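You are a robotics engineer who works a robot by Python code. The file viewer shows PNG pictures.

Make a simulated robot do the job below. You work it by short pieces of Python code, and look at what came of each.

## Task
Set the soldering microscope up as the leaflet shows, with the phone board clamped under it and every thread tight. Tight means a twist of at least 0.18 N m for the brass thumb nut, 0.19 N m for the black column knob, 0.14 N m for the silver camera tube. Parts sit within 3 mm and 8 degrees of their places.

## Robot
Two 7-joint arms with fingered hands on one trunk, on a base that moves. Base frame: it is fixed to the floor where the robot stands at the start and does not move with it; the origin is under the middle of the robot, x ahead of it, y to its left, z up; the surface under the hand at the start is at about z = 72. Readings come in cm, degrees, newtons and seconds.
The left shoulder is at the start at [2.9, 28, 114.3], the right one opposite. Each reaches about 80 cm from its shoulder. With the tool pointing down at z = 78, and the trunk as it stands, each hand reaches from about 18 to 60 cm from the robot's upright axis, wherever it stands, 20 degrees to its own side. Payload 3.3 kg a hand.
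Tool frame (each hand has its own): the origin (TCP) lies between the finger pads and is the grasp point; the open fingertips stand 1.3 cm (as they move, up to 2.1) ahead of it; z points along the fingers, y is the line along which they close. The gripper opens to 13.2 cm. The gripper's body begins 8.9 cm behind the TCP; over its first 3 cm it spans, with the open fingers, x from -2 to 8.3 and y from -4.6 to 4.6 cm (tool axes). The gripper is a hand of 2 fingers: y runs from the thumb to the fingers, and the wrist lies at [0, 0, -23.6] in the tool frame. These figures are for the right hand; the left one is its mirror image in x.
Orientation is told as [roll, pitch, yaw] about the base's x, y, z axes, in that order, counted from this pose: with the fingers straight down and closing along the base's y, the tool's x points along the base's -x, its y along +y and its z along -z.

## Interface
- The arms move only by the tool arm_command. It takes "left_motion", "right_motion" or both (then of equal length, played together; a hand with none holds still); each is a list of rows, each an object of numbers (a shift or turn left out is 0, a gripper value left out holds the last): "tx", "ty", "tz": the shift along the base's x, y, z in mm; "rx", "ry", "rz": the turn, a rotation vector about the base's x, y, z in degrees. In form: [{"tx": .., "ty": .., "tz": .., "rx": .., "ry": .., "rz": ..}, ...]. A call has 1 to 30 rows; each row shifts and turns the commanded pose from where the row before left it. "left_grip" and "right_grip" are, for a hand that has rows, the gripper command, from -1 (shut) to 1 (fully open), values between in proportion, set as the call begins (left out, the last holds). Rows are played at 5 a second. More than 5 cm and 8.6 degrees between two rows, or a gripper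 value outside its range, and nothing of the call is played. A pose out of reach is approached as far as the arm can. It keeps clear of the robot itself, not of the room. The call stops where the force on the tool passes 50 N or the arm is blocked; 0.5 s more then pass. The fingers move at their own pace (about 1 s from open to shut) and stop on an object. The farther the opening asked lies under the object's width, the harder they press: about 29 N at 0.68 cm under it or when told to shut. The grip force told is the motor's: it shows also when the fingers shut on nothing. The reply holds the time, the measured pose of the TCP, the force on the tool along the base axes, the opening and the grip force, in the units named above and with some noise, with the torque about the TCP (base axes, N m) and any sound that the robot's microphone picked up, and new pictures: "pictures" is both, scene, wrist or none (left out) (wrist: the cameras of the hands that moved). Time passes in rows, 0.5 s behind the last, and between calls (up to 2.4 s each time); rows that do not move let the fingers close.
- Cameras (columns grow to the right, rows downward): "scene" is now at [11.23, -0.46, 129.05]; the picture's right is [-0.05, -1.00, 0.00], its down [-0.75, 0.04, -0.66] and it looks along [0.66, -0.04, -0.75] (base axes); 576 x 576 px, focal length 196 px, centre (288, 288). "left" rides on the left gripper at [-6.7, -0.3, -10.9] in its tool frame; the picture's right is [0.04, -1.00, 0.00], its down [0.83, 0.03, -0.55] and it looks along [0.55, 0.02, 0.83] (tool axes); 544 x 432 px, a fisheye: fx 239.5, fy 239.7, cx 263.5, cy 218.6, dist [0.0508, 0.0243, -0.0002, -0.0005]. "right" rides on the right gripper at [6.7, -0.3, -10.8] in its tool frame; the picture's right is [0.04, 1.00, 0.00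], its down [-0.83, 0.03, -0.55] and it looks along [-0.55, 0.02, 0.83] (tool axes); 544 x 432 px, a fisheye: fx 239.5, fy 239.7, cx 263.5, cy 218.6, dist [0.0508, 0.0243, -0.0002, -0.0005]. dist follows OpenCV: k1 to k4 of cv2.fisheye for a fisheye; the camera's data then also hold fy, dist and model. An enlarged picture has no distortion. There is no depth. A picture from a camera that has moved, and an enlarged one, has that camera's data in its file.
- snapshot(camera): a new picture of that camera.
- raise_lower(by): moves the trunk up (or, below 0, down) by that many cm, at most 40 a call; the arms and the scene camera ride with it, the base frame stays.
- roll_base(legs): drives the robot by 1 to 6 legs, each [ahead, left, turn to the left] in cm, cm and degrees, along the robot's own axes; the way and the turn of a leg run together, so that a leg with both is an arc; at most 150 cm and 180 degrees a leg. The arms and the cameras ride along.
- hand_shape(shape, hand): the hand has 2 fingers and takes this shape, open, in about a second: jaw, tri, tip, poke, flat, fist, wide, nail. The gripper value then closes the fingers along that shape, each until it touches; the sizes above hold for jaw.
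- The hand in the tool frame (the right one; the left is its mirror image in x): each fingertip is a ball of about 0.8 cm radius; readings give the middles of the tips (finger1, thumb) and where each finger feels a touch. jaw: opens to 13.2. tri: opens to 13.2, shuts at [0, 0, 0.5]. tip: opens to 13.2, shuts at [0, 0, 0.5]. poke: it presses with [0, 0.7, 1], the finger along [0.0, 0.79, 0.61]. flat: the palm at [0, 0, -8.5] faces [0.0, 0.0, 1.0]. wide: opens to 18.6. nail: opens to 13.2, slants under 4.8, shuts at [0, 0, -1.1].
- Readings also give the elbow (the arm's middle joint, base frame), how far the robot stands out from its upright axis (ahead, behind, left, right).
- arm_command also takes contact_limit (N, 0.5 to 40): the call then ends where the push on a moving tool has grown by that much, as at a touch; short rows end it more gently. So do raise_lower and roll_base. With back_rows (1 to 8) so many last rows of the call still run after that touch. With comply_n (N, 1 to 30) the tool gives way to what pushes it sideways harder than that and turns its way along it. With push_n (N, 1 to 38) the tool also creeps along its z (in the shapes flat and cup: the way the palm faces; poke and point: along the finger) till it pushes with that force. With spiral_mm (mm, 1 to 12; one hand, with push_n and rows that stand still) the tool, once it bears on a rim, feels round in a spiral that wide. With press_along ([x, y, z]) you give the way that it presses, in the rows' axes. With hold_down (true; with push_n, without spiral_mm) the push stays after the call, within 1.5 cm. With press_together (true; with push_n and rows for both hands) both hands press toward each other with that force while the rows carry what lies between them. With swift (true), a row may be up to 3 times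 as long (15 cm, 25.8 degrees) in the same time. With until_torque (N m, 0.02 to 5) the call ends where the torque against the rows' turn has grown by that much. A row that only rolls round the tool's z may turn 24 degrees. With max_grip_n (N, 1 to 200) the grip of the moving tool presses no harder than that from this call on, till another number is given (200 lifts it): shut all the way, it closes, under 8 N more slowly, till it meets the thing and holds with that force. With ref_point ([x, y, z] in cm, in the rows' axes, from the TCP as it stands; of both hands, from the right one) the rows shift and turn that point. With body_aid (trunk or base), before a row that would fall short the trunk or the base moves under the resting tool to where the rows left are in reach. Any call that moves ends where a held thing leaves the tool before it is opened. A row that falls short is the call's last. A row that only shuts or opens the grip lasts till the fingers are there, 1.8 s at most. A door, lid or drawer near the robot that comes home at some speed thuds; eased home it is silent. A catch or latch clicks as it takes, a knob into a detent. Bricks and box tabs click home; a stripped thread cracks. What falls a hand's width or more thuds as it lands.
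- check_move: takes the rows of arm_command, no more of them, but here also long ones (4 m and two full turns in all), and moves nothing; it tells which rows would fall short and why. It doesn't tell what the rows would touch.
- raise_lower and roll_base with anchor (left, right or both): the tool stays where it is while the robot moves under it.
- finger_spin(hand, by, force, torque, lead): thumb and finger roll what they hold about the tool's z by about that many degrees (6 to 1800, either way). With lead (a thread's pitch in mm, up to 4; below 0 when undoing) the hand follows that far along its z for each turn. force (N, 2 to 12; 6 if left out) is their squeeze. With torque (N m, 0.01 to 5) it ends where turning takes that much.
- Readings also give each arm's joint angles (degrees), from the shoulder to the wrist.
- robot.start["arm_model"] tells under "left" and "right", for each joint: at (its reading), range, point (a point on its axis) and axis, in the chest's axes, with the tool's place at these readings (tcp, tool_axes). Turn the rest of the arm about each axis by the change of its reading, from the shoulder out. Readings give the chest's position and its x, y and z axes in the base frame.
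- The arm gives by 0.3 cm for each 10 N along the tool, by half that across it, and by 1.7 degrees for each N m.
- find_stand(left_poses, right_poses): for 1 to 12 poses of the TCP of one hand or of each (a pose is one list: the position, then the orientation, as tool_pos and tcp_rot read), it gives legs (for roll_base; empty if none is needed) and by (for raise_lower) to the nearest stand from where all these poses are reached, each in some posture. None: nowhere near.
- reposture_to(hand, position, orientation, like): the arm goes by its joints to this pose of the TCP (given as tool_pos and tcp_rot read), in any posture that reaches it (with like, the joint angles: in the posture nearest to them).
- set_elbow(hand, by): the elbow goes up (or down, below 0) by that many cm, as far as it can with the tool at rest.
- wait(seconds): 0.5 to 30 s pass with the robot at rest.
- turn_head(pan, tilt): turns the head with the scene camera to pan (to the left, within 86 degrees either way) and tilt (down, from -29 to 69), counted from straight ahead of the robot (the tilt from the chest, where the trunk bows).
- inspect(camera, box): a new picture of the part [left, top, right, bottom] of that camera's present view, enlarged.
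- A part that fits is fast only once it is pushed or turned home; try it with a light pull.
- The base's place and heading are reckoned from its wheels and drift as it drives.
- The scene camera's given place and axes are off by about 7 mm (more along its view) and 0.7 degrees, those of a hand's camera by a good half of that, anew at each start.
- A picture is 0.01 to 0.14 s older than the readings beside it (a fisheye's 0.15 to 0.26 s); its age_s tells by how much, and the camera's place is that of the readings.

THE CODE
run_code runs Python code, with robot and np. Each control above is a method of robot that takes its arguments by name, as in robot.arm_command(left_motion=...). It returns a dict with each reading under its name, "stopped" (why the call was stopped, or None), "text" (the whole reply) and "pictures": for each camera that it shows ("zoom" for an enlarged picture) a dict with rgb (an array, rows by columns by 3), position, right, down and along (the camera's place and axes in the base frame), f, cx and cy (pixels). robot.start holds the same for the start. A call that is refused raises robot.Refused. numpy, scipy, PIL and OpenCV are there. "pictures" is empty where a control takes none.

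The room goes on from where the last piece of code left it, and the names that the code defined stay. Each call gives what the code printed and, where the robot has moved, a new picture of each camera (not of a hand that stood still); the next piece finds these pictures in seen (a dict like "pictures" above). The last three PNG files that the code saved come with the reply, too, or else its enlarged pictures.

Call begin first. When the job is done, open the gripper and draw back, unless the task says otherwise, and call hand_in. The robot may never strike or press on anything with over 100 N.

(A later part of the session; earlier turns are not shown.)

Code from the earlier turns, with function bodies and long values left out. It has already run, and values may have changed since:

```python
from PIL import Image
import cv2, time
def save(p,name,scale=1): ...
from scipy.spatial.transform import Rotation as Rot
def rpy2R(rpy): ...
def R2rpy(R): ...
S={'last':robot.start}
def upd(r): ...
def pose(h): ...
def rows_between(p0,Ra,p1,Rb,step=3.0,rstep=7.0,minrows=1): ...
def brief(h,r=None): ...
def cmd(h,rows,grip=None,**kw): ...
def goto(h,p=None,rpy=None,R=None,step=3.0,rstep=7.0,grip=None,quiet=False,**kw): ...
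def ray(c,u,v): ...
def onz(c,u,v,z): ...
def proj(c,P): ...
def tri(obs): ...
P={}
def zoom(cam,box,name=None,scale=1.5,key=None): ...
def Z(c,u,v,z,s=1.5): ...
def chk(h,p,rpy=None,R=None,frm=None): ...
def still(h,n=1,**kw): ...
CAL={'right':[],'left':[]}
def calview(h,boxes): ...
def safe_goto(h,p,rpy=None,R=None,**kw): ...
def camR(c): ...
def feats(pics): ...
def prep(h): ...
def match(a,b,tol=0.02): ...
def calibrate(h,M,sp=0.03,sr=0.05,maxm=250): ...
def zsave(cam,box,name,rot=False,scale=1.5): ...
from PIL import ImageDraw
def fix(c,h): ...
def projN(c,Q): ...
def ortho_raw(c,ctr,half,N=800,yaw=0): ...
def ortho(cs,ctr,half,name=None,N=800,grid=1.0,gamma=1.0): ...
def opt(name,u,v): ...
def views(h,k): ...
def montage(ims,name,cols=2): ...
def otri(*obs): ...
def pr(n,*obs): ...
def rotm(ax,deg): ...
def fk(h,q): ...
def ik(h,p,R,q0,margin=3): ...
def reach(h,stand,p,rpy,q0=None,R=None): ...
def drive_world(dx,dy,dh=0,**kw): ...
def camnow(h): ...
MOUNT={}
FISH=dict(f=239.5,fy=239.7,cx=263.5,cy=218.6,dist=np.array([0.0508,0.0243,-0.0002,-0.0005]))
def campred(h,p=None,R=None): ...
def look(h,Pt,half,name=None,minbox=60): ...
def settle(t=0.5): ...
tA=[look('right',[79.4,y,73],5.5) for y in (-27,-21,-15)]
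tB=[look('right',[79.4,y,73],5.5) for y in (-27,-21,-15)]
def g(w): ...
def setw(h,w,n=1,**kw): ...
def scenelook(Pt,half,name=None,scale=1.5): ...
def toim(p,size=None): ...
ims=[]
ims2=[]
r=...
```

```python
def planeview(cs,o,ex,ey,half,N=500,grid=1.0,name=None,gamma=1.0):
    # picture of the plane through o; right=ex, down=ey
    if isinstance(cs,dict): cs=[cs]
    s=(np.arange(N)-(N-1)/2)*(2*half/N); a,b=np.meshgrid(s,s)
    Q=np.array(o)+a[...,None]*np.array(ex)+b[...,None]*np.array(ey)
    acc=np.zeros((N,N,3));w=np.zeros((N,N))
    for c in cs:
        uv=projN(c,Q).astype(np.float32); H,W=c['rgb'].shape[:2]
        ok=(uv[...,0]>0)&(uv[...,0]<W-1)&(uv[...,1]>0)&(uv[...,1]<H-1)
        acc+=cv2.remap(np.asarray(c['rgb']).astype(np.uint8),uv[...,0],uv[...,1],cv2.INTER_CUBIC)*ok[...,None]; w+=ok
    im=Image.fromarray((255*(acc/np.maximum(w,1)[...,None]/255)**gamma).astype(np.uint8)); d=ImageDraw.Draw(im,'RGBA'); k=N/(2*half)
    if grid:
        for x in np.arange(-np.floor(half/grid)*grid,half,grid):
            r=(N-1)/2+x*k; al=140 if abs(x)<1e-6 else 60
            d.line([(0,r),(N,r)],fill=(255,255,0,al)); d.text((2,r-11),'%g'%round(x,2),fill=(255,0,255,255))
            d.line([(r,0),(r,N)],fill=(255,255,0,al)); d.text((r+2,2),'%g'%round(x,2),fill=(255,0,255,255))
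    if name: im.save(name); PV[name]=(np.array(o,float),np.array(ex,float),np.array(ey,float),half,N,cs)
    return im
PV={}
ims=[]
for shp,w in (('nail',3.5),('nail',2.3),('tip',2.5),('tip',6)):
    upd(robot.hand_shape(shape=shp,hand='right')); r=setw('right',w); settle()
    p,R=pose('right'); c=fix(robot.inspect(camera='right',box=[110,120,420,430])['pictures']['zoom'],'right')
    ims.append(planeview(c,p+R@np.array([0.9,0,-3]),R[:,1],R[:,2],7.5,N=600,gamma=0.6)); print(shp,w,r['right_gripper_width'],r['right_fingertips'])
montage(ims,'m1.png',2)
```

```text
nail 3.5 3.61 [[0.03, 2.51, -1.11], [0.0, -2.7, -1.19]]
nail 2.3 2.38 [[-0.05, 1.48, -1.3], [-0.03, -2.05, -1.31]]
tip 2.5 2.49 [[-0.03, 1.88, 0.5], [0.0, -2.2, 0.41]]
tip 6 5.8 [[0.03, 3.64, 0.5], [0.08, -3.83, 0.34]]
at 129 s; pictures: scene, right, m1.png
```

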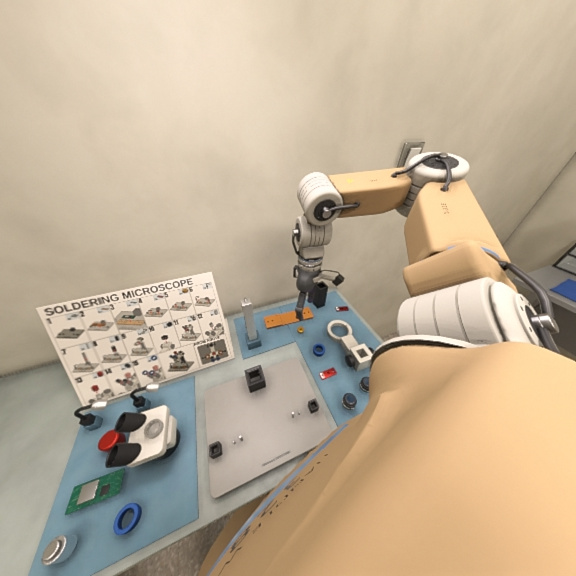

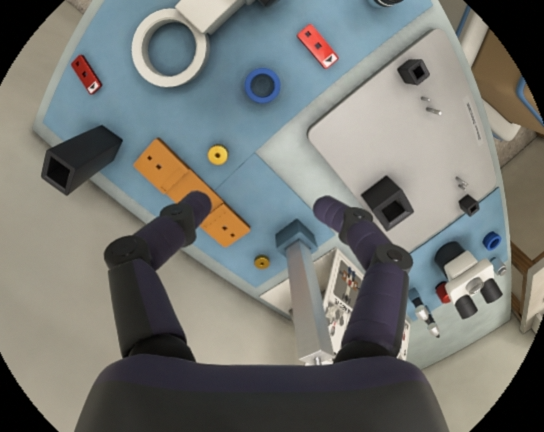

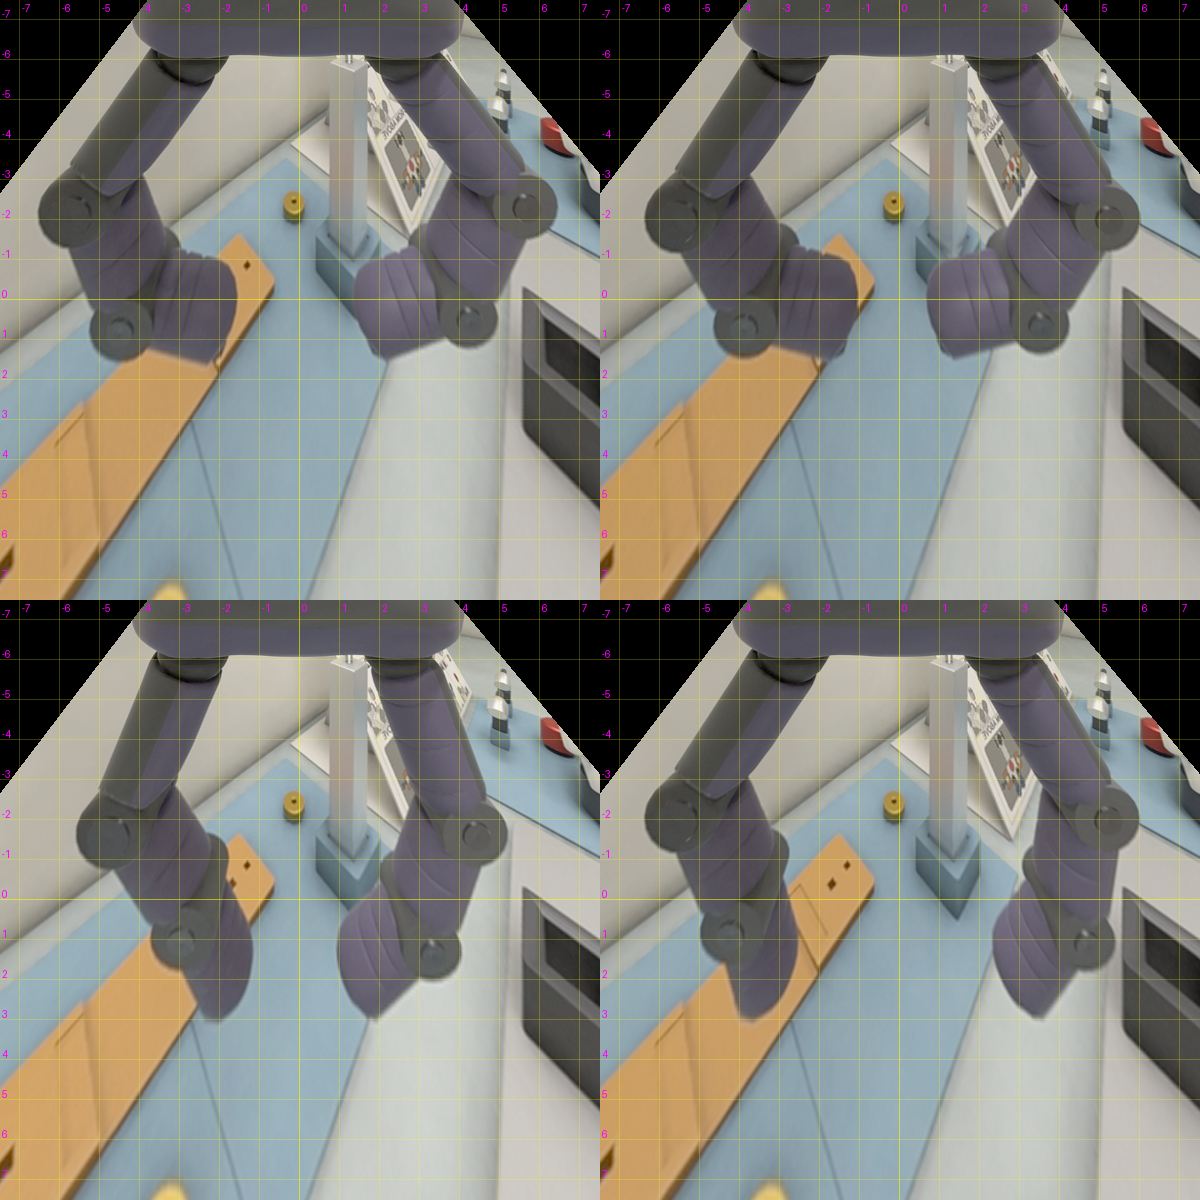

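```python
def err(h,p,R):
    p0,Ra=pose(h); return np.array(p)-p0, Rot.from_matrix(R@Ra.T).as_rotvec(degrees=True)
def fine(h,p,rpy=None,R=None,tol=0.04,rtol=0.2,n=4,quiet=False,**kw):
    Rb=R if R is not None else (rpy2R(rpy) if rpy is not None else pose(h)[1])
    r=None
    for i in range(n):
        d,rv=err(h,p,Rb)
        if np.linalg.norm(d)<tol and np.linalg.norm(rv)<rtol: break
        r=goto(h,p,R=Rb,quiet=True,**kw)
        if r['stopped']: print('STOP',r['stopped']); break
    if not quiet: print('fine',i,*err(h,p,Rb),'F',S['last'][h+'_contact_force'])
    return r
def move(h,p,rpy=None,R=None,**kw):
    Rb=R if R is not None else (rpy2R(rpy) if rpy is not None else pose(h)[1])
    r=safe_goto(h,p,R=Rb,quiet=True,**kw)
    if r is None: raise RuntimeError('unreachable')
    if r['stopped']: brief(h); raise RuntimeError('stopped: '+str(r['stopped']))
    return r
def movef(h,p,rpy=None,R=None,**kw):
    Rb=R if R is not None else (rpy2R(rpy) if rpy is not None else pose(h)[1])
    move(h,p,R=Rb,**kw); return fine(h,p,R=Rb)
upd(robot.hand_shape(shape='jaw',hand='right'))
upd(robot.turn_head(pan=-35,tilt=55))
move('right',[50,-10,90],[0,0,95.4])
movef('right',[44.6,-5.2,83],[0,0,95.4]); settle(); print(S['last']['right_joint angles'])
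pA=[look('right',[44.6+0.095*-(y+5.2),y,76],4.5) for y in (-15,-8,-1,5)]
ortho(pA,[44.6,-5.2,76.7],15,'o1.png',N=1200)
movef('right',[44.6,-5.2,85],[0,0,5.4]); settle()
pB=[look('right',[44.6+0.095*-(y+5.2),y,76],4.5) for y in (-15,-8,-1,5)]
ortho(pB,[44.6,-5.2,76.7],15,'o2.png',N=1200)
```

```text
NOT REACHABLE [50, -10, 90] None right hand would fall short: row 3 (row 3: joint 3, 4 at its end (1 is at the shoulder); short by 3.3 cm and 8.0 degrees; the last pose is in reach with the trunk moved by 5.0 cm; with body_aid the robot looks for a place from which the rows are in reach)
right fingertips at the last pose, as now bent (base frame): [[42.7, -10.6, 89.5], [57.4, -9.1, 89.5]]
Traceback (most recent call last):
  File "code27", line 25, in <module>
    move('right',[50,-10,90],[0,0,95.4])
    ~~~~^^^^^^^^^^^^^^^^^^^^^^^^^^^^^^^^
  File "code27", line 17, in move
    if r is None: raise RuntimeError('unreachable')
                  ^^^^^^^^^^^^^^^^^^^^^^^^^^^^^^^^^
RuntimeError: unreachable
at 131 s; pictures: scene, right
```

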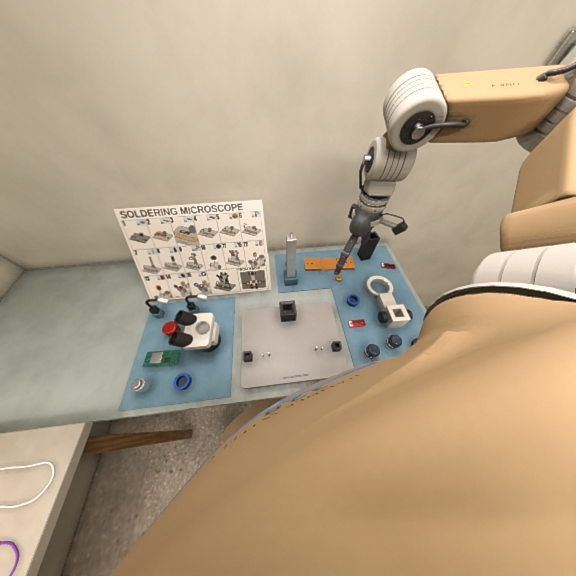

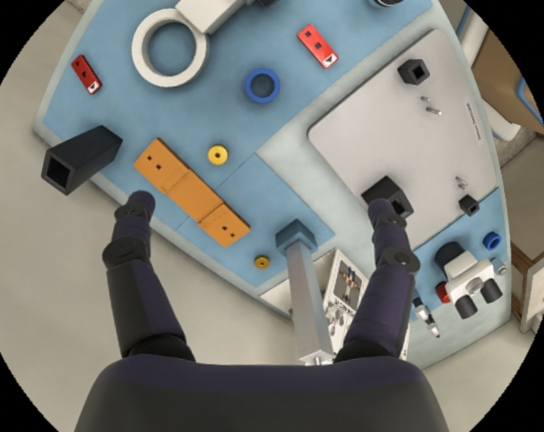

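```python
def standnow():
    r=S['last']; x,y,hd=r['robot x, y, heading']; return (x,y,hd,r['chest position'][2])
for st in ((17.4,-4.9,34.5,117.5),(17.4,-4.9,34.5,124),(18.5,-3,25,117.5),(18.5,0,30,120)):
    print(st)
    for k,p in dict(ctr=[44.6,-5.2],studR=[45.3,-11.9],lampR=[45.8,-17.8],way=[52,-10],way2=[58,-14],clamp1=[53.8,-26.6],tray=[79.7,-20.8],nut2=[79.7,-4.2],clamp2=[78.2,-44.3],sleeve=[83.8,-36]).items():
        print('  ',k,[reach('right',st,p+[z],[0,0,95])[1] for z in (74,78,82,86,90)])
for p in ([44.6,-5.2,83],[44.6,-5.2,76],[45.3,-11.9,80]):
    print(chk('right',p,[0,0,95.4])[:330])
```

```text
(17.4, -4.9, 34.5, 117.5)
   ctr [np.float64(0.0), np.float64(0.0), np.float64(0.0), np.float64(0.02), np.float64(0.56)]
   studR [np.float64(0.0), np.float64(0.49), np.float64(2.2), np.float64(3.41), np.float64(4.14)]
   lampR [np.float64(0.25), np.float64(2.71), np.float64(4.57), np.float64(5.91), np.float64(6.76)]
   way [np.float64(0.0), np.float64(0.0), np.float64(0.0), np.float64(0.0), np.float64(0.5)]
   way2 [np.float64(0.0), np.float64(0.0), np.float64(0.0), np.float64(0.0), np.float64(0.0)]
   clamp1 [np.float64(0.0), np.float64(0.11), np.float64(1.84), np.float64(3.06), np.float64(3.83)]
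   tray [np.float64(0.0), np.float64(0.01), np.float64(0.0), np.float64(0.0), np.float64(0.0)]
   nut2 [np.float64(0.02), np.float64(0.01), np.float64(0.01), np.float64(0.01), np.float64(0.01)]
   clamp2 [np.float64(0.0), np.float64(0.02), np.float64(0.0), np.float64(0.0), np.float64(1.12)]
   sleeve [np.float64(0.01), np.float64(0.0), np.float64(0.0), np.float64(0.01), np.float64(0.01)]
(17.4, -4.9, 34.5, 124)
   ctr [np.float64(0.0), np.float64(0.01), np.float64(0.0), np.float64(0.0), np.float64(0.0)]
   studR [np.float64(0.0), np.float64(0.0), np.float64(0.0), np.float64(1.19), np.float64(2.71)]
   lampR [np.float64(0.0), np.float64(0.0), np.float64(1.24), np.float64(3.47), np.float64(5.13)]
   way [np.float64(0.0), np.float64(0.0), np.float64(0.0), np.float64(0.0), np.float64(0.0)]
   way2 [np.float64(0.0), np.float64(0.0), np.float64(0.0), np.float64(0.0), np.float64(0.0)]
   clamp1 [np.float64(0.0), np.float64(0.0), np.float64(0.0), np.float64(0.82), np.float64(2.35)]
   tray [np.float64(0.0), np.float64(0.01), np.float64(0.0), np.float64(0.01), np.float64(0.0)]
   nut2 [np.float64(0.98), np.float64(0.02), np.float64(0.01), np.float64(0.01), np.float64(0.01)]
   clamp2 [np.float64(0.01), np.float64(0.0), np.float64(0.02), np.float64(0.02), np.float64(0.0)]
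   sleeve [np.float64(0.02), np.float64(0.01), np.float64(0.01), np.float64(0.0), np.float64(0.0)]
(18.5, -3, 25, 117.5)
   ctr [np.float64(0.0), np.float64(0.01), np.float64(0.0), np.float64(0.0), np.float64(0.0)]
   studR [np.float64(0.0), np.float64(0.0), np.float64(0.86), np.float64(2.01), np.float64(2.7)]
   lampR [np.float64(0.0), np.float64(1.31), np.float64(3.08), np.float64(4.33), np.float64(5.1)]
   way [np.float64(0.0), np.float64(0.0), np.float64(0.0), np.float64(0.0), np.float64(0.0)]
   way2 [np.float64(0.0), np.float64(0.0), np.float64(0.0), np.float64(0.0), np.float64(0.0)]
   clamp1 [np.float64(0.0), np.float64(0.0), np.float64(0.21), np.float64(1.36), np.float64(2.05)]
   tray [np.float64(0.0), np.float64(0.01), np.float64(0.0), np.float64(0.0), np.float64(0.0)]
   nut2 [np.float64(1.3), np.float64(0.64), np.float64(0.3), np.float64(0.16), np.float64(0.22)]
   clamp2 [np.float64(0.0), np.float64(0.0), np.float64(0.01), np.float64(0.01), np.float64(0.01)]
   sleeve [np.float64(0.54), np.float64(0.16), np.float64(0.02), np.float64(0.05), np.float64(0.26)]
(18.5, 0, 30, 120)
   ctr [np.float64(0.0), np.float64(0.0), np.float64(0.0), np.float64(1.08), np.float64(2.05)]
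   studR [np.float64(0.01), np.float64(0.38), np.float64(2.52), np.float64(4.12), np.float64(5.21)]
   lampR [np.float64(0.01), np.float64(1.9), np.float64(4.2), np.float64(5.92), np.float64(7.14)]
   way [np.float64(0.0), np.float64(0.0), np.float64(0.0), np.float64(0.37), np.float64(1.32)]
   way2 [np.float64(0.0), np.float64(0.0), np.float64(0.0), np.float64(0.0), np.float64(0.0)]
   clamp1 [np.float64(0.0), np.float64(0.0), np.float64(0.26), np.float64(1.77), np.float64(3.12)]
   tray [np.float64(0.0), np.float64(0.0), np.float64(0.0), np.float64(0.0), np.float64(0.0)]
   nut2 [np.float64(0.02), np.float64(0.01), np.float64(0.01), np.float64(0.0), np.float64(0.0)]
   clamp2 [np.float64(0.0), np.float64(0.01), np.float64(0.01), np.float64(0.01), np.float64(0.01)]
   sleeve [np.float64(0.06), np.float64(0.01), np.float64(0.02), np.float64(0.01), np.float64(0.01)]
every row is in reach
right fingertips at the last pose, as now bent (base frame): [[37.3, -5.8, 82.5], [52.0, -4.3, 82.5]]
every row is in reach
right fingertips at the last pose, as now bent (base frame): [[37.3, -5.8, 75.5], [52.0, -4.4, 75.5]]
right hand would fall short: row 2, 3 (row 2: joint 3, 4 at its end (1 is at the shoulder); short by 2.0 cm and 4.0 degrees; the last pose is in reach with the trunk moved by 5.0 cm; with body_aid the robot looks for a place from which the rows are in reach)
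right fingertips at the last pose, as now bent (base frame): [[38.0, -1
at 131 s; pictures: scene
```

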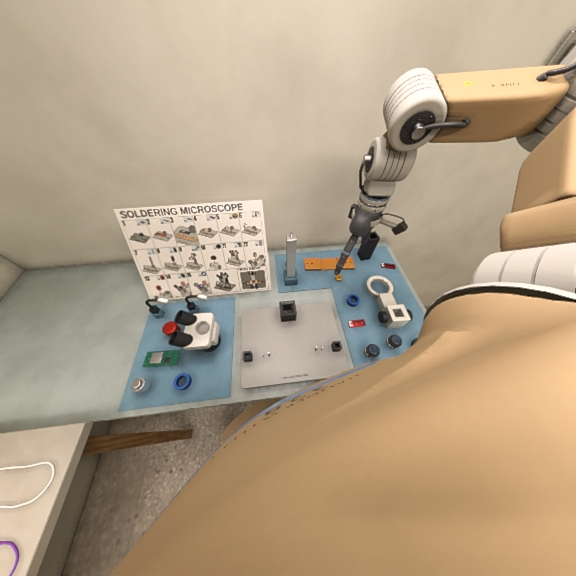

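```python
r=upd(robot.raise_lower(by=6)); print(r['chest position'],r['stopped'])
move('right',[58,-12,88],[0,0,95.4])
movef('right',[44.6,-5.2,83],[0,0,95.4]); settle(); print(S['last']['right_joint angles'])
pA=[look('right',[44.6+0.095*-(y+5.2),y,76],4.5) for y in (-15,-8,-1,5)]
ortho(pA,[44.6,-5.2,76.7],15,'o1.png',N=1200)
movef('right',[44.6,-5.2,85],[0,0,5.4]); settle()
pB=[look('right',[44.6+0.095*-(y+5.2),y,76],4.5) for y in (-15,-8,-1,5)]
ortho(pB,[44.6,-5.2,76.7],15,'o2.png',N=1200)
```

```text
[17.98, -4.74, 123.46] None
fine 3 [ 0.08 -0.22 -0.06] [ 0.336 -0.37   0.101] F [-0.2, 0.9, -0.4]
[92.1, 10.5, -120.4, 129.1, -64.8, -17.4, 53.5]
fine 3 [-0.09  0.07  0.13] [ 0.09   0.109 -0.1  ] F [0.6, 0.3, 0.3]
at 146 s; pictures: scene, right, left, o1.png, o2.png
```

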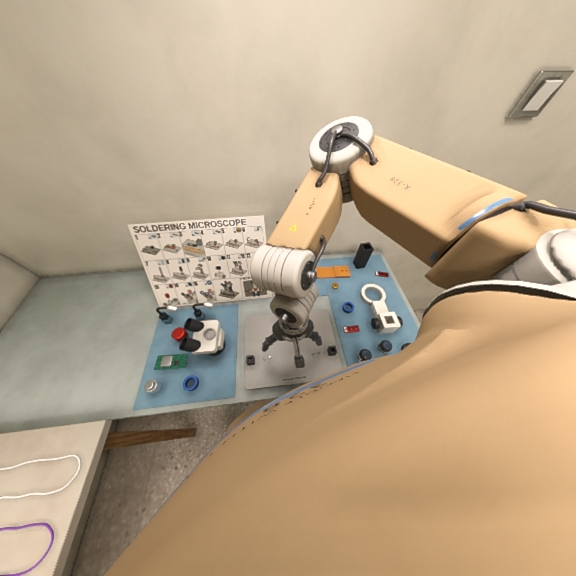

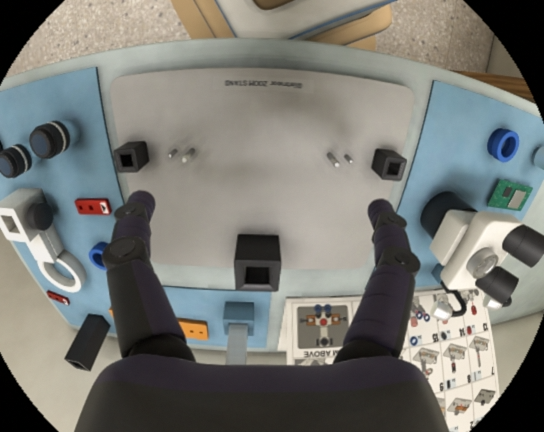

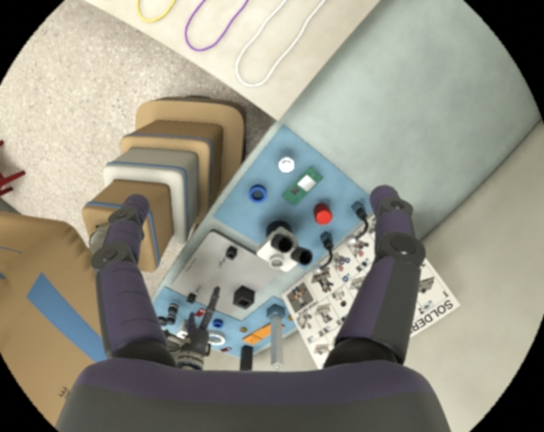

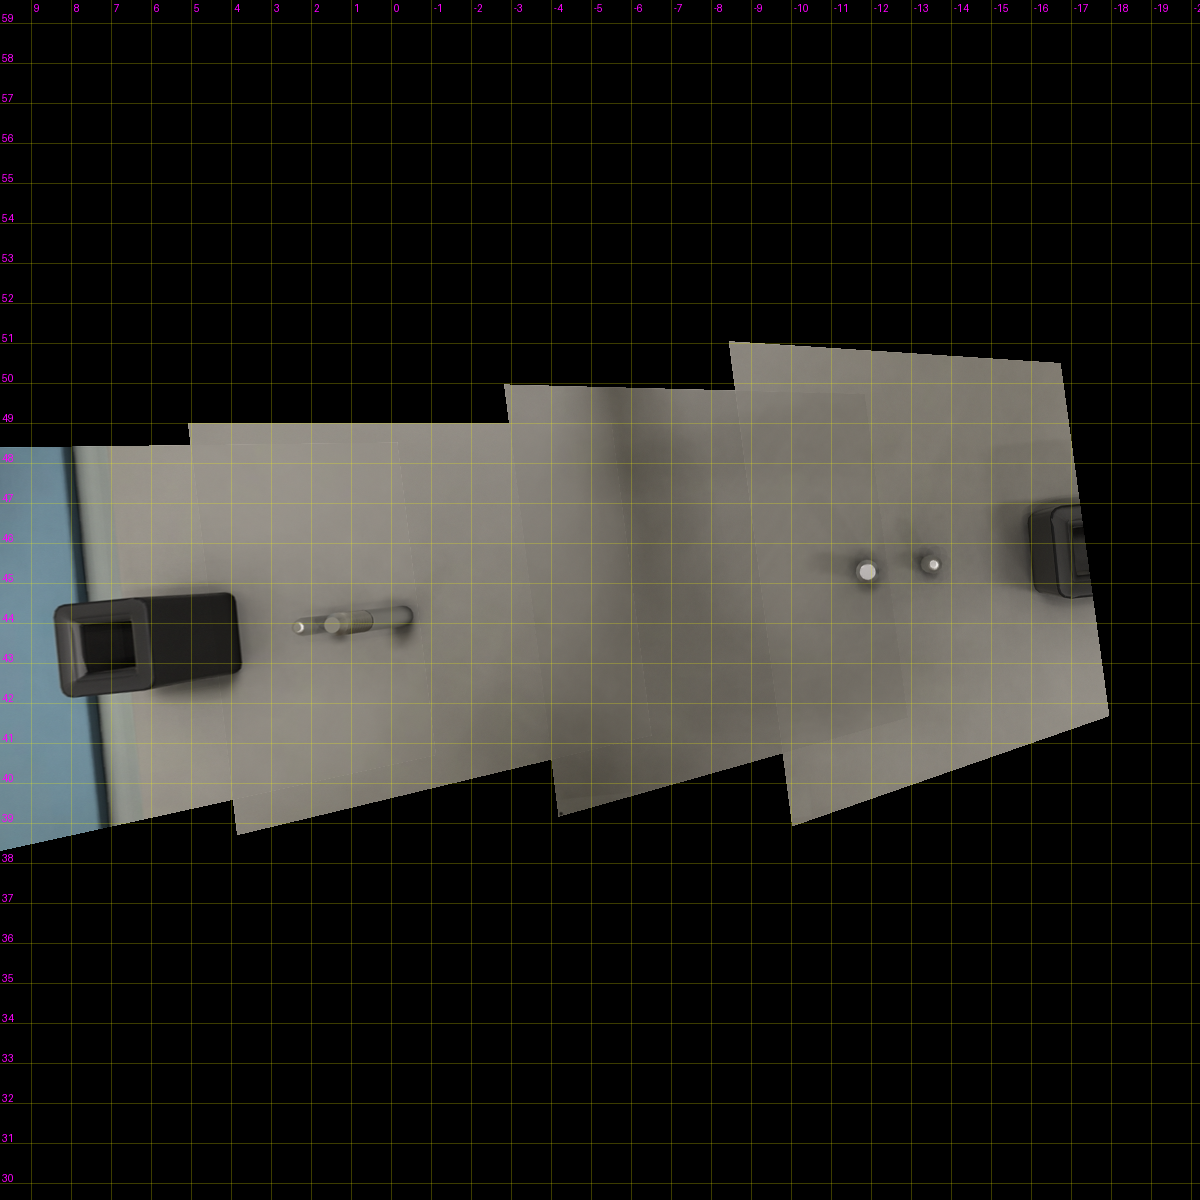

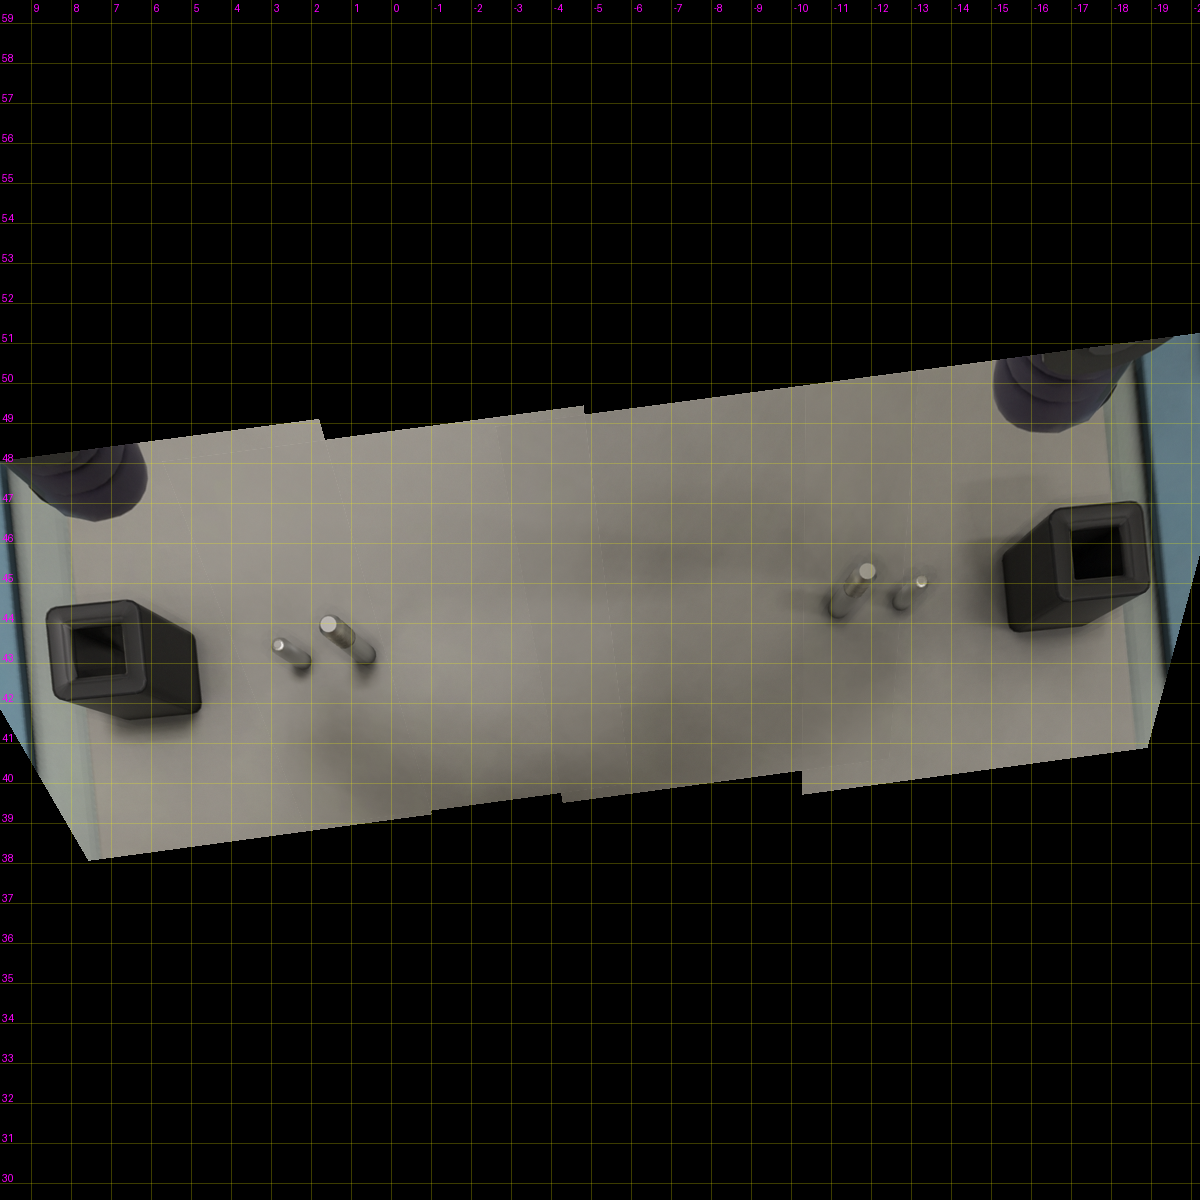

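```python
def log(tag):
    r=S['last']; print(tag,r['right_tool_pos'],r['right_tcp_rot'],r['right_joint angles'],r['chest position'],round(r['time_s'],1))
movef('right',[44.6,-5.2,83],[0,0,95.4]); log('start')
for i in range(2): settle(1); log('wait')
still('right',3); log('still')
for d in (1,1,1,-1,-1,-1,3,-3):
    cmd('right',[dict(tx=d)]); log('tx%g'%d)
for d in (1,1,-1,-1,5,-5):
    cmd('right',[dict(ty=d),dict(tx=0),dict(tx=0)]); log('ty%g'%d)
for d in (-2,-2,2,2):
    cmd('right',[dict(tz=d)]); log('tz%g'%d)
```

```text
fine 3 [ 0.12  0.1  -0.1 ] [-0.228  0.279 -0.199] F [0.5, -0.6, -0.1]
start [44.48, -5.3, 83.1] [-0.3, -0.2, 95.6] [92.2, 10.2, -120.9, 130.2, -65.0, -18.7, 54.5] [17.93, -4.53, 123.04] 151.2
wait [44.5, -5.32, 83.1] [-0.3, -0.2, 95.6] [92.2, 10.2, -121.0, 130.2, -65.0, -18.7, 54.5] [17.94, -4.54, 123.04] 152.2
wait [44.5, -5.32, 83.1] [-0.3, -0.2, 95.6] [92.2, 10.2, -121.0, 130.2, -65.0, -18.7, 54.5] [17.94, -4.54, 123.04] 153.2
still [44.5, -5.32, 83.1] [-0.3, -0.2, 95.6] [92.2, 10.2, -121.0, 130.2, -65.0, -18.7, 54.5] [17.94, -4.54, 123.04] 153.8
tx1 [44.72, -5.25, 83.03] [-0.3, -0.2, 95.6] [92.2, 10.3, -121.0, 130.1, -65.0, -18.7, 54.3] [17.93, -4.54, 123.04] 154.3
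tx1 [44.77, -5.22, 83.03] [-0.3, -0.2, 95.6] [92.2, 10.4, -120.9, 130.0, -65.0, -18.6, 54.1] [17.93, -4.54, 123.04] 154.8
tx1 [44.8, -5.22, 82.96] [-0.3, -0.2, 95.6] [92.3, 10.7, -121.0, 129.8, -64.9, -18.5, 53.6] [17.94, -4.54, 123.04] 155.3
tx-1 [44.73, -5.23, 82.95] [-0.3, -0.2, 95.6] [92.2, 10.3, -120.9, 129.9, -65.0, -18.6, 54.1] [17.93, -4.54, 123.04] 155.8
tx-1 [44.59, -5.22, 82.94] [-0.3, -0.2, 95.6] [92.0, 10.3, -121.0, 129.9, -65.0, -18.8, 54.1] [17.94, -4.54, 123.04] 156.3
tx-1 [44.54, -5.19, 82.98] [-0.3, -0.2, 95.6] [92.1, 10.0, -120.9, 130.1, -65.1, -18.7, 54.6] [17.94, -4.54, 123.04] 157.0
tx3 [44.87, -5.14, 83.01] [-0.3, -0.2, 95.6] [92.2, 10.6, -120.9, 129.7, -64.9, -18.5, 53.6] [17.94, -4.54, 123.04] 157.5
tx-3 [44.57, -5.15, 82.93] [-0.3, -0.2, 95.6] [92.1, 10.2, -120.9, 130.1, -65.1, -18.8, 54.5] [17.93, -4.54, 123.04] 158.2
ty1 [44.35, -5.07, 82.9] [-0.3, -0.2, 95.6] [92.0, 9.8, -120.8, 129.9, -65.2, -18.7, 54.7] [17.93, -4.53, 123.04] 158.9
ty1 [44.34, -5.16, 82.99] [-0.3, -0.2, 95.6] [92.0, 9.6, -120.7, 129.7, -65.2, -18.6, 54.7] [17.93, -4.53, 123.04] 159.7
ty-1 [44.49, -5.15, 82.83] [-0.3, -0.2, 95.6] [91.9, 9.8, -120.8, 129.9, -65.2, -18.7, 54.6] [17.94, -4.54, 123.04] 160.4
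ty-1 [44.5, -5.17, 82.95] [-0.3, -0.2, 95.6] [92.1, 9.8, -120.7, 130.1, -65.3, -18.7, 54.9] [17.93, -4.54, 123.04] 161.3
ty5 [44.4, -4.57, 83.06] [-0.3, -0.2, 95.6] [92.1, 9.3, -120.3, 129.0, -65.3, -17.9, 54.5] [17.93, -4.52, 123.04] 162.0
ty-5 [44.46, -5.04, 83.13] [-0.3, -0.2, 95.6] [92.2, 10.1, -120.5, 130.1, -65.4, -18.4, 54.6] [17.94, -4.54, 123.04] 162.7
tz-2 [44.58, -5.24, 82.85] [-0.3, -0.2, 95.6] [91.8, 10.2, -120.8, 129.8, -65.2, -18.9, 54.2] [17.94, -4.54, 123.04] 163.3
tz-2 [44.5, -5.17, 82.72] [-0.3, -0.2, 95.6] [91.4, 10.1, -121.0, 129.5, -65.2, -19.2, 54.0] [17.93, -4.54, 123.04] 163.8
tz2 [44.65, -5.07, 82.94] [-0.3, -0.2, 95.6] [91.8, 10.4, -120.8, 129.7, -65.2, -18.9, 53.9] [17.93, -4.54, 123.04] 164.3
tz2 [44.58, -5.14, 83.12] [-0.3, -0.2, 95.6] [92.1, 10.3, -120.6, 130.0, -65.4, -18.6, 54.3] [17.93, -4.54, 123.04] 164.8
at 165 s; pictures: scene, right
```

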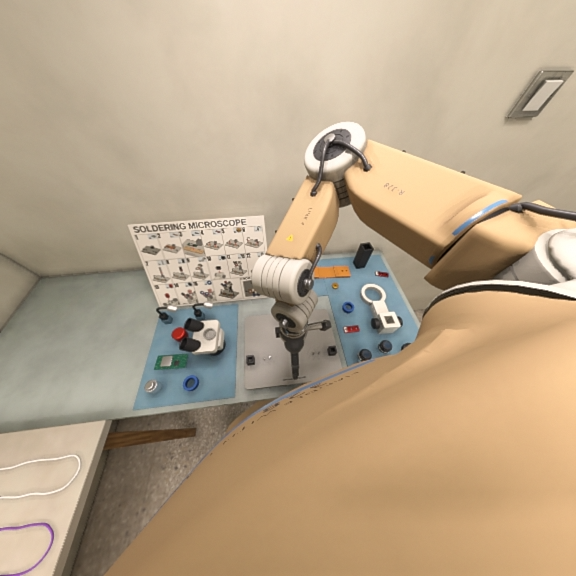

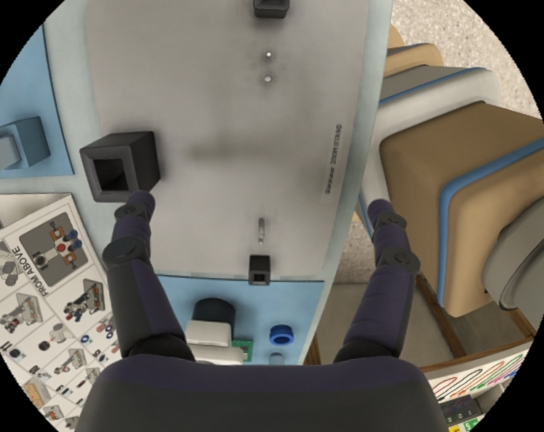

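```python
CP={}
def resync(h):
    p,R=pose(h); CP[h]=dict(p=p,R=R,vp=0.08**2,vr=0.25**2)
resync('left'); resync('right')
def cmd(h,rows,grip=None,**kw):
    a={h+'_motion':rows}
    if grip is not None: a[h+'_grip']=float(grip)
    a.update(kw)
    r=upd(robot.arm_command(**a))
    if r['stopped'] or any(k in kw for k in ('push_n','comply_n','ref_point','until_torque')): resync(h); return r
    c=CP[h]; dist=0; ang=0
    for w in rows:
        d=np.array([w.get(k,0) for k in ('tx','ty','tz')])/10; rv=np.array([w.get(k,0) for k in ('rx','ry','rz')],float)
        c['p']=c['p']+d; c['R']=Rot.from_rotvec(rv,degrees=True).as_matrix()@c['R']; dist+=np.linalg.norm(d); ang+=np.linalg.norm(rv)
    p,R=pose(h)
    if np.linalg.norm(p-c['p'])>0.8: resync(h); return r
    if dist>0 or ang>0:
        c['vp']+=(0.004*dist)**2+(0.001*ang)**2+0.01**2; k=c['vp']/(c['vp']+0.075**2); c['p']=c['p']+k*(p-c['p']); c['vp']*=1-k
    if ang>0:
        c['vr']+=(0.004*dist)**2+(0.002*ang)**2+0.02**2; k=c['vr']/(c['vr']+0.22**2)
        c['R']=Rot.from_rotvec(k*Rot.from_matrix(R@c['R'].T).as_rotvec()).as_matrix()@c['R']; c['vr']*=1-k
    return r
def goto(h,p=None,rpy=None,R=None,step=3.0,rstep=7.0,grip=None,quiet=False,minrows=1,**kw):
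    p0,Ra=CP[h]['p'],CP[h]['R']
    if p is None: p=p0
    Rb=R if R is not None else (rpy2R(rpy) if rpy is not None else Ra)
    rows=rows_between(p0,Ra,p,Rb,step,rstep,minrows)
    for w in rows:
        for k in list(w):
            if abs(w[k])<1e-6: w[k]=0.0
    r=None
    for i in range(0,len(rows),30):
        r=cmd(h,rows[i:i+30],grip,**kw)
        if r['stopped']: break
    if not quiet: brief(h)
    return r
def move(h,p,rpy=None,R=None,**kw):
    Rb=R if R is not None else (rpy2R(rpy) if rpy is not None else CP[h]['R'])
    r=safe_goto(h,p,R=Rb,quiet=True,**kw)
    if r is None: raise RuntimeError('unreachable')
    if r['stopped']: brief(h); raise RuntimeError('stopped: '+str(r['stopped']))
    return r
def fine(h,p,rpy=None,R=None,tol=0.07,rtol=0.25,n=14,nmin=2,quiet=False,mask=(1,1,0.4)):
    Rb=R if R is not None else (rpy2R(rpy) if rpy is not None else None)
    p=np.array(p,float); i=0
    for i in range(n):
        d,rv=err(h,p,Rb if Rb is not None else pose(h)[1])
        rok=np.linalg.norm(rv)<rtol*(1+i/8)
        if i>=nmin and np.linalg.norm(d*mask)<tol and rok: break
        dd=(p-CP[h]['p'])*10
        if np.linalg.norm(dd)<0.1: dd=dd+np.array([0,0,0.12*(-1)**i])
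        w=dict(tx=float(dd[0]),ty=float(dd[1]),tz=float(dd[2]))
        if not rok:
            rr=Rot.from_matrix(Rb@CP[h]['R'].T).as_rotvec(degrees=True)
            if np.linalg.norm(rr)<0.06: rr=0.06*rv/np.linalg.norm(rv)
            w.update(rx=float(rr[0]),ry=float(rr[1]),rz=float(rr[2]))
        r=cmd(h,[w])
        if r['stopped']: print('STOP',r['stopped']); break
    if not quiet: print('fine',i,*err(h,p,Rb if Rb is not None else pose(h)[1]),'F',S['last'][h+'_contact_force'])
def movef(h,p,rpy=None,R=None,tol=0.07,**kw):
    Rb=R if R is not None else (rpy2R(rpy) if rpy is not None else None)
    move(h,p,R=Rb,**kw); return fine(h,p,R=Rb,tol=tol)
t=time.time()
move('right',[58,-12,86],[0,0,92]); move('right',[76,-21,84],[0,0,91.35],grip=g(7.6))
movef('right',[79.72,-20.76,78],[0,0,91.35]); settle(); print(time.time()-t)
tA=[look('right',[79.7,y,73],5.5) for y in (-27,-21,-15)]
ortho(tA,[79.7,-20.8,73.3],11,'o1.png',N=1100)
print(S['last']['right_fingertips'],S['last']['right_gripper_width'])
```

```text
fine 5 [-0.03 -0.02  0.04] [-0.005  0.2   -0.05 ] F [0.0, -0.2, 0.1]
8.659732818603516
[[-0.05, 4.6, 0.55], [-0.03, -4.75, 0.55]] 7.81
at 173 s; pictures: scene, right, o1.png
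```

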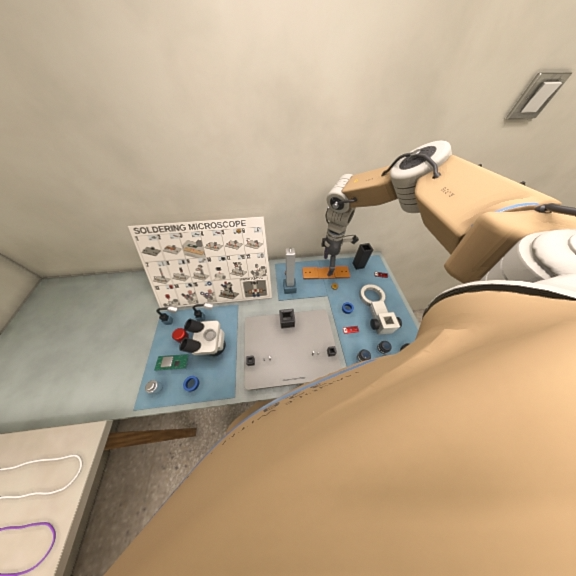

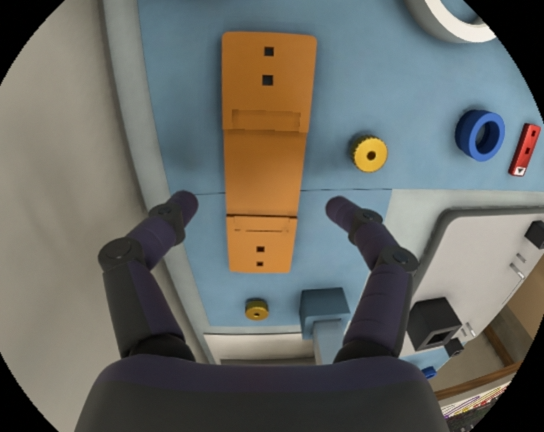

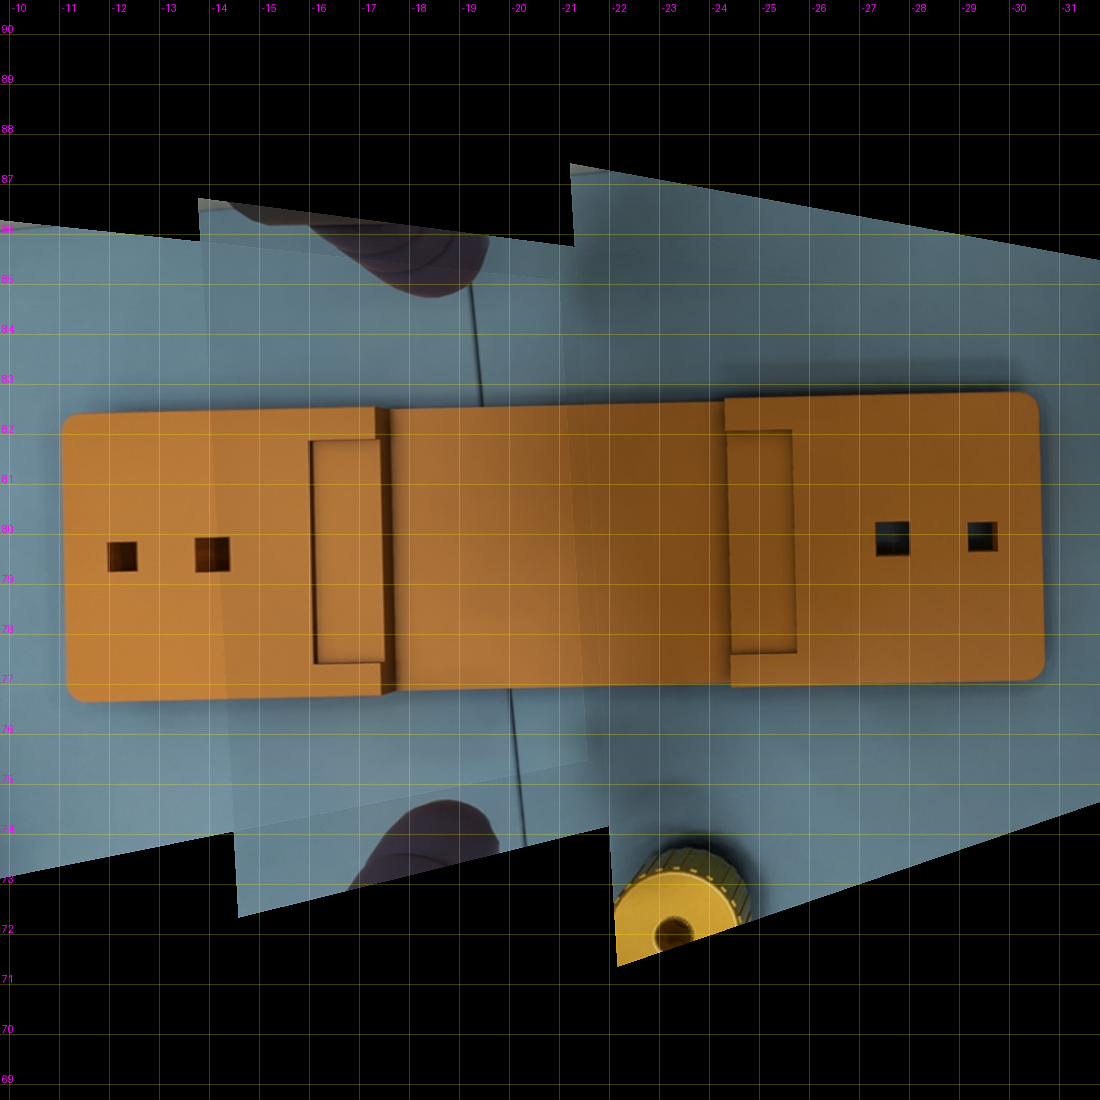

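```python
def touch(h,dist,limit=3,step=0.1,d=(0,0,-1),**kw):
    n=int(np.ceil(dist/step)); d=np.array(d,float); d/=np.linalg.norm(d); r=None
    while n>0:
        m=min(n,30); n-=m
        r=cmd(h,[dict(tx=float(d[0]*step*10),ty=float(d[1]*step*10),tz=float(d[2]*step*10))]*m,contact_limit=limit,**kw)
        if r['stopped']: break
    brief(h); return r
def force(h,t=1.0):
    r=settle(t); return np.array(r[h+'_contact_force']),np.array(r[h+'_ft_torque'])
movef('right',[79.76,-20.86,74.4],[0,0,91.35])
print(force('right'))
r=touch('right',1.4,2.5,0.05); print(r['text']); print(force('right'))
```

```text
fine 5 [-0.01 -0.05 -0.01] [-0.005  0.2   -0.05 ] F [-0.3, -0.4, 0.4]
(array([-0.6,  0.7, -0.4]), array([-0.02,  0.01, -0.01]))
right pos [79.78, -20.87, 73.83] rot [-0.1, 0.0, 91.4] F [0.9, -0.7, -0.1] T [-0.03, 0.03, 0.0] w 7.69 gf 0.1 stop: stopped in row 17 (right hand): the force on the tool changed by as much as was asked; the commanded pose now lies on the row's line, as far along as the tool got
time_s: 181.2
left_tool_pos: [25.71, 39.43, 111.5]
left_tcp_rot: [0.4, -0.3, 134.5]
left_contact_force: [-0.3, 0.6, 1.3]
left_ft_torque: [0.04, 0.0, 0.02]
left_gripper_width: 13.2
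left_grasp_force: 0.1
left_shape: jaw
left_fingertips: [[0.05, 7.4, 0.49], [0.01, -7.49, 0.48]]
left_joint angles: [145.1, 44.7, -119.5, 119.2, -83.2, 37.3, -13.4]
left_elbow: [4.82, 42.87, 141.18]
right_tool_pos: [79.78, -20.87, 73.83]
right_tcp_rot: [-0.1, 0.0, 91.4]
right_contact_force: [0.9, -0.7, -0.1]
right_ft_torque: [-0.03, 0.03, 0.0]
right_gripper_width: 7.69
right_grasp_force: 0.1
right_shape: jaw
right_fingertips: [[-0.05, 4.6, 0.55], [-0.03, -4.75, 0.55]]
right_joint angles: [76.4, 39.5, -123.8, 48.3, -48.4, 17.4, -37.8]
right_elbow: [63.76, -27.35, 115.96]
right joints allow a turn about the tool's z of: [260.0, -150.0]
trunk travel left (down, up): [-51.8, 24.3]
robot x, y, heading: [17.36, -4.91, 34.2]
stands out: [49.2, 30.3, 53.8, 56.6]
chest position: [18.05, -4.63, 123.68]
chest axes: [[0.8245, 0.5655, -0.0196], [-0.5656, 0.8247, 0.0004], [0.0164, 0.0107, 0.9998]]
head pan, tilt: [-35.0, 55.0]
stopped in row 17 (right hand): the force on the tool changed by as much as was asked; the commanded pose now lies on the row's line, as far along as the tool got
(array([0.7, 0.4, 0.4]), array([-0.01,  0.04, -0.01]))
at 182 s; pictures: scene, right
```

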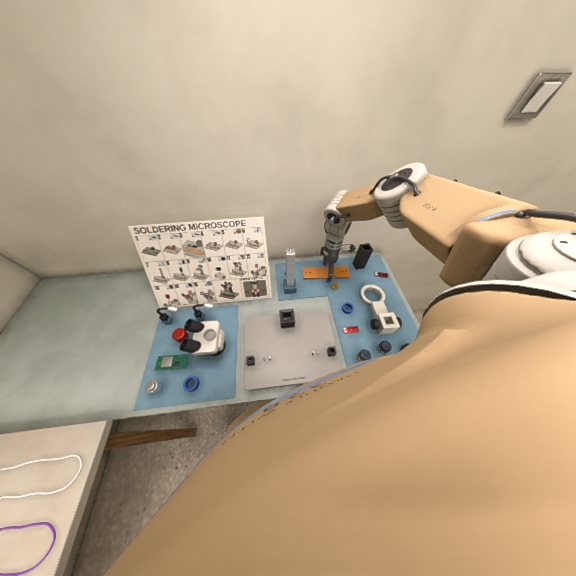

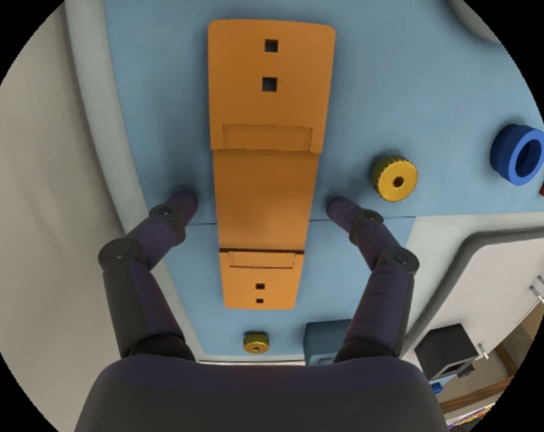

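```python
r=still('right',8,push_n=3); brief('right'); print([ (k,v) for k,v in r.items() if 'touch' in k or 'finger' in k]); print(r['text'][-400:]); print(force('right'))
```

```text
right pos [79.76, -20.84, 73.82] rot [0.2, 0.0, 91.4] F [0.6, -1.8, 5.7] T [-0.01, 0.21, 0.06] w 7.72 gf 0.1 stop: None
[('left_fingertips', [[0.05, 7.4, 0.49], [0.01, -7.49, 0.48]]), ('right_fingertips', [[-0.05, 4.6, 0.55], [-0.03, -4.75, 0.55]]), ('right_touch', [[-0.03, 4.83, 1.4], None])]
, 18.2, -38.1]
right_elbow: [63.05, -27.49, 115.97]
right joints allow a turn about the tool's z of: [260.0, -150.0]
trunk travel left (down, up): [-51.8, 24.3]
robot x, y, heading: [17.36, -4.91, 34.2]
stands out: [49.2, 30.3, 53.8, 56.6]
chest position: [18.0, -4.64, 123.68]
chest axes: [[0.8246, 0.5655, -0.0191], [-0.5656, 0.8247, 0.0002], [0.0159, 0.0107, 0.9998]]
head pan, tilt: [-35.0, 55.0]
(array([ 0.9, -2.1,  4.1]), array([-0.03,  0.21,  0.06]))
at 185 s; pictures: scene
```

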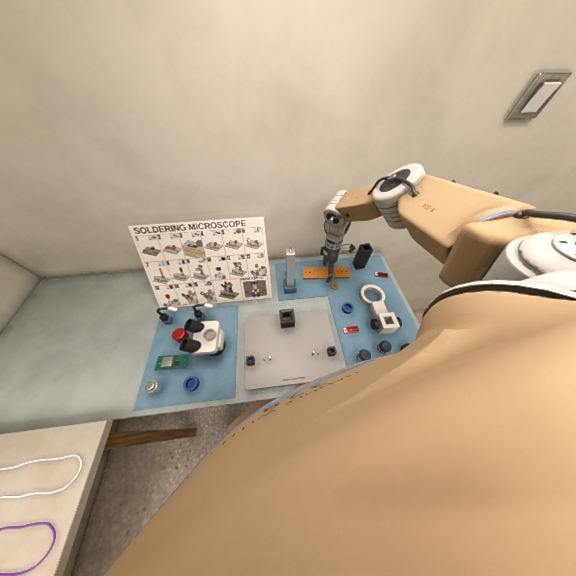

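```python
def st(h):
    r=S['last']; brief(h); print('   tips',r[h+'_fingertips'],'touch',r.get(h+'_touch'), 'sound',r.get('sound'))
def upd(r):
    if 'left_tool_pos' in r or 'right_tool_pos' in r:
        S['last']=r if ('left_tool_pos' in r and 'right_tool_pos' in r) else {**S['last'],**r}
        for k in r:
            if 'sound' in k or 'heard' in k or 'micro' in k: print('SOUND',k,r[k])
    return r
r=cmd('right',[dict(tx=0)]*8,grip=-1,max_grip_n=14,push_n=1.5); st('right'); print(force('right'))
r=cmd('right',[dict(tz=2.5)]*4); st('right'); print(force('right'))
tA=[look('right',[79.7,y,74.3],5) for y in (-27,-21,-15)]
p,R=pose('right')
ortho(tA,[79.7,-20.8,p[2]-0.35],11,'o1.png',N=1100)
scenelook([79.7,-20.8,75],12,'s1.png')
```

```text
right pos [79.66, -20.84, 73.91] rot [0.0, 0.0, 91.2] F [-1.3, 0.6, 6.1] T [-0.04, 0.11, 0.05] w 4.73 gf 6.7 stop: None
   tips [[-0.04, 3.38, 0.32], [0.02, -2.61, 0.28]] touch [[0.0, 3.26, 1.14], [-0.05, -2.48, 1.09]] sound None
(array([-3.5,  0.5,  8.2]), array([0.02, 0.06, 0.  ]))
right pos [79.85, -20.79, 74.72] rot [-0.1, -0.1, 91.2] F [-1.0, -0.2, -1.9] T [-0.01, -0.04, -0.01] w 4.04 gf 13.9 stop: None
   tips [[-0.04, 3.1, 0.51], [0.07, -2.4, 0.35]] touch [[-0.03, 3.11, 1.47], [0.04, -2.7, 1.41]] sound None
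(array([-0.2,  1. , -1.4]), array([-0.01,  0.  ,  0.  ]))
at 191 s; pictures: scene, right, o1.png, s1.png
```

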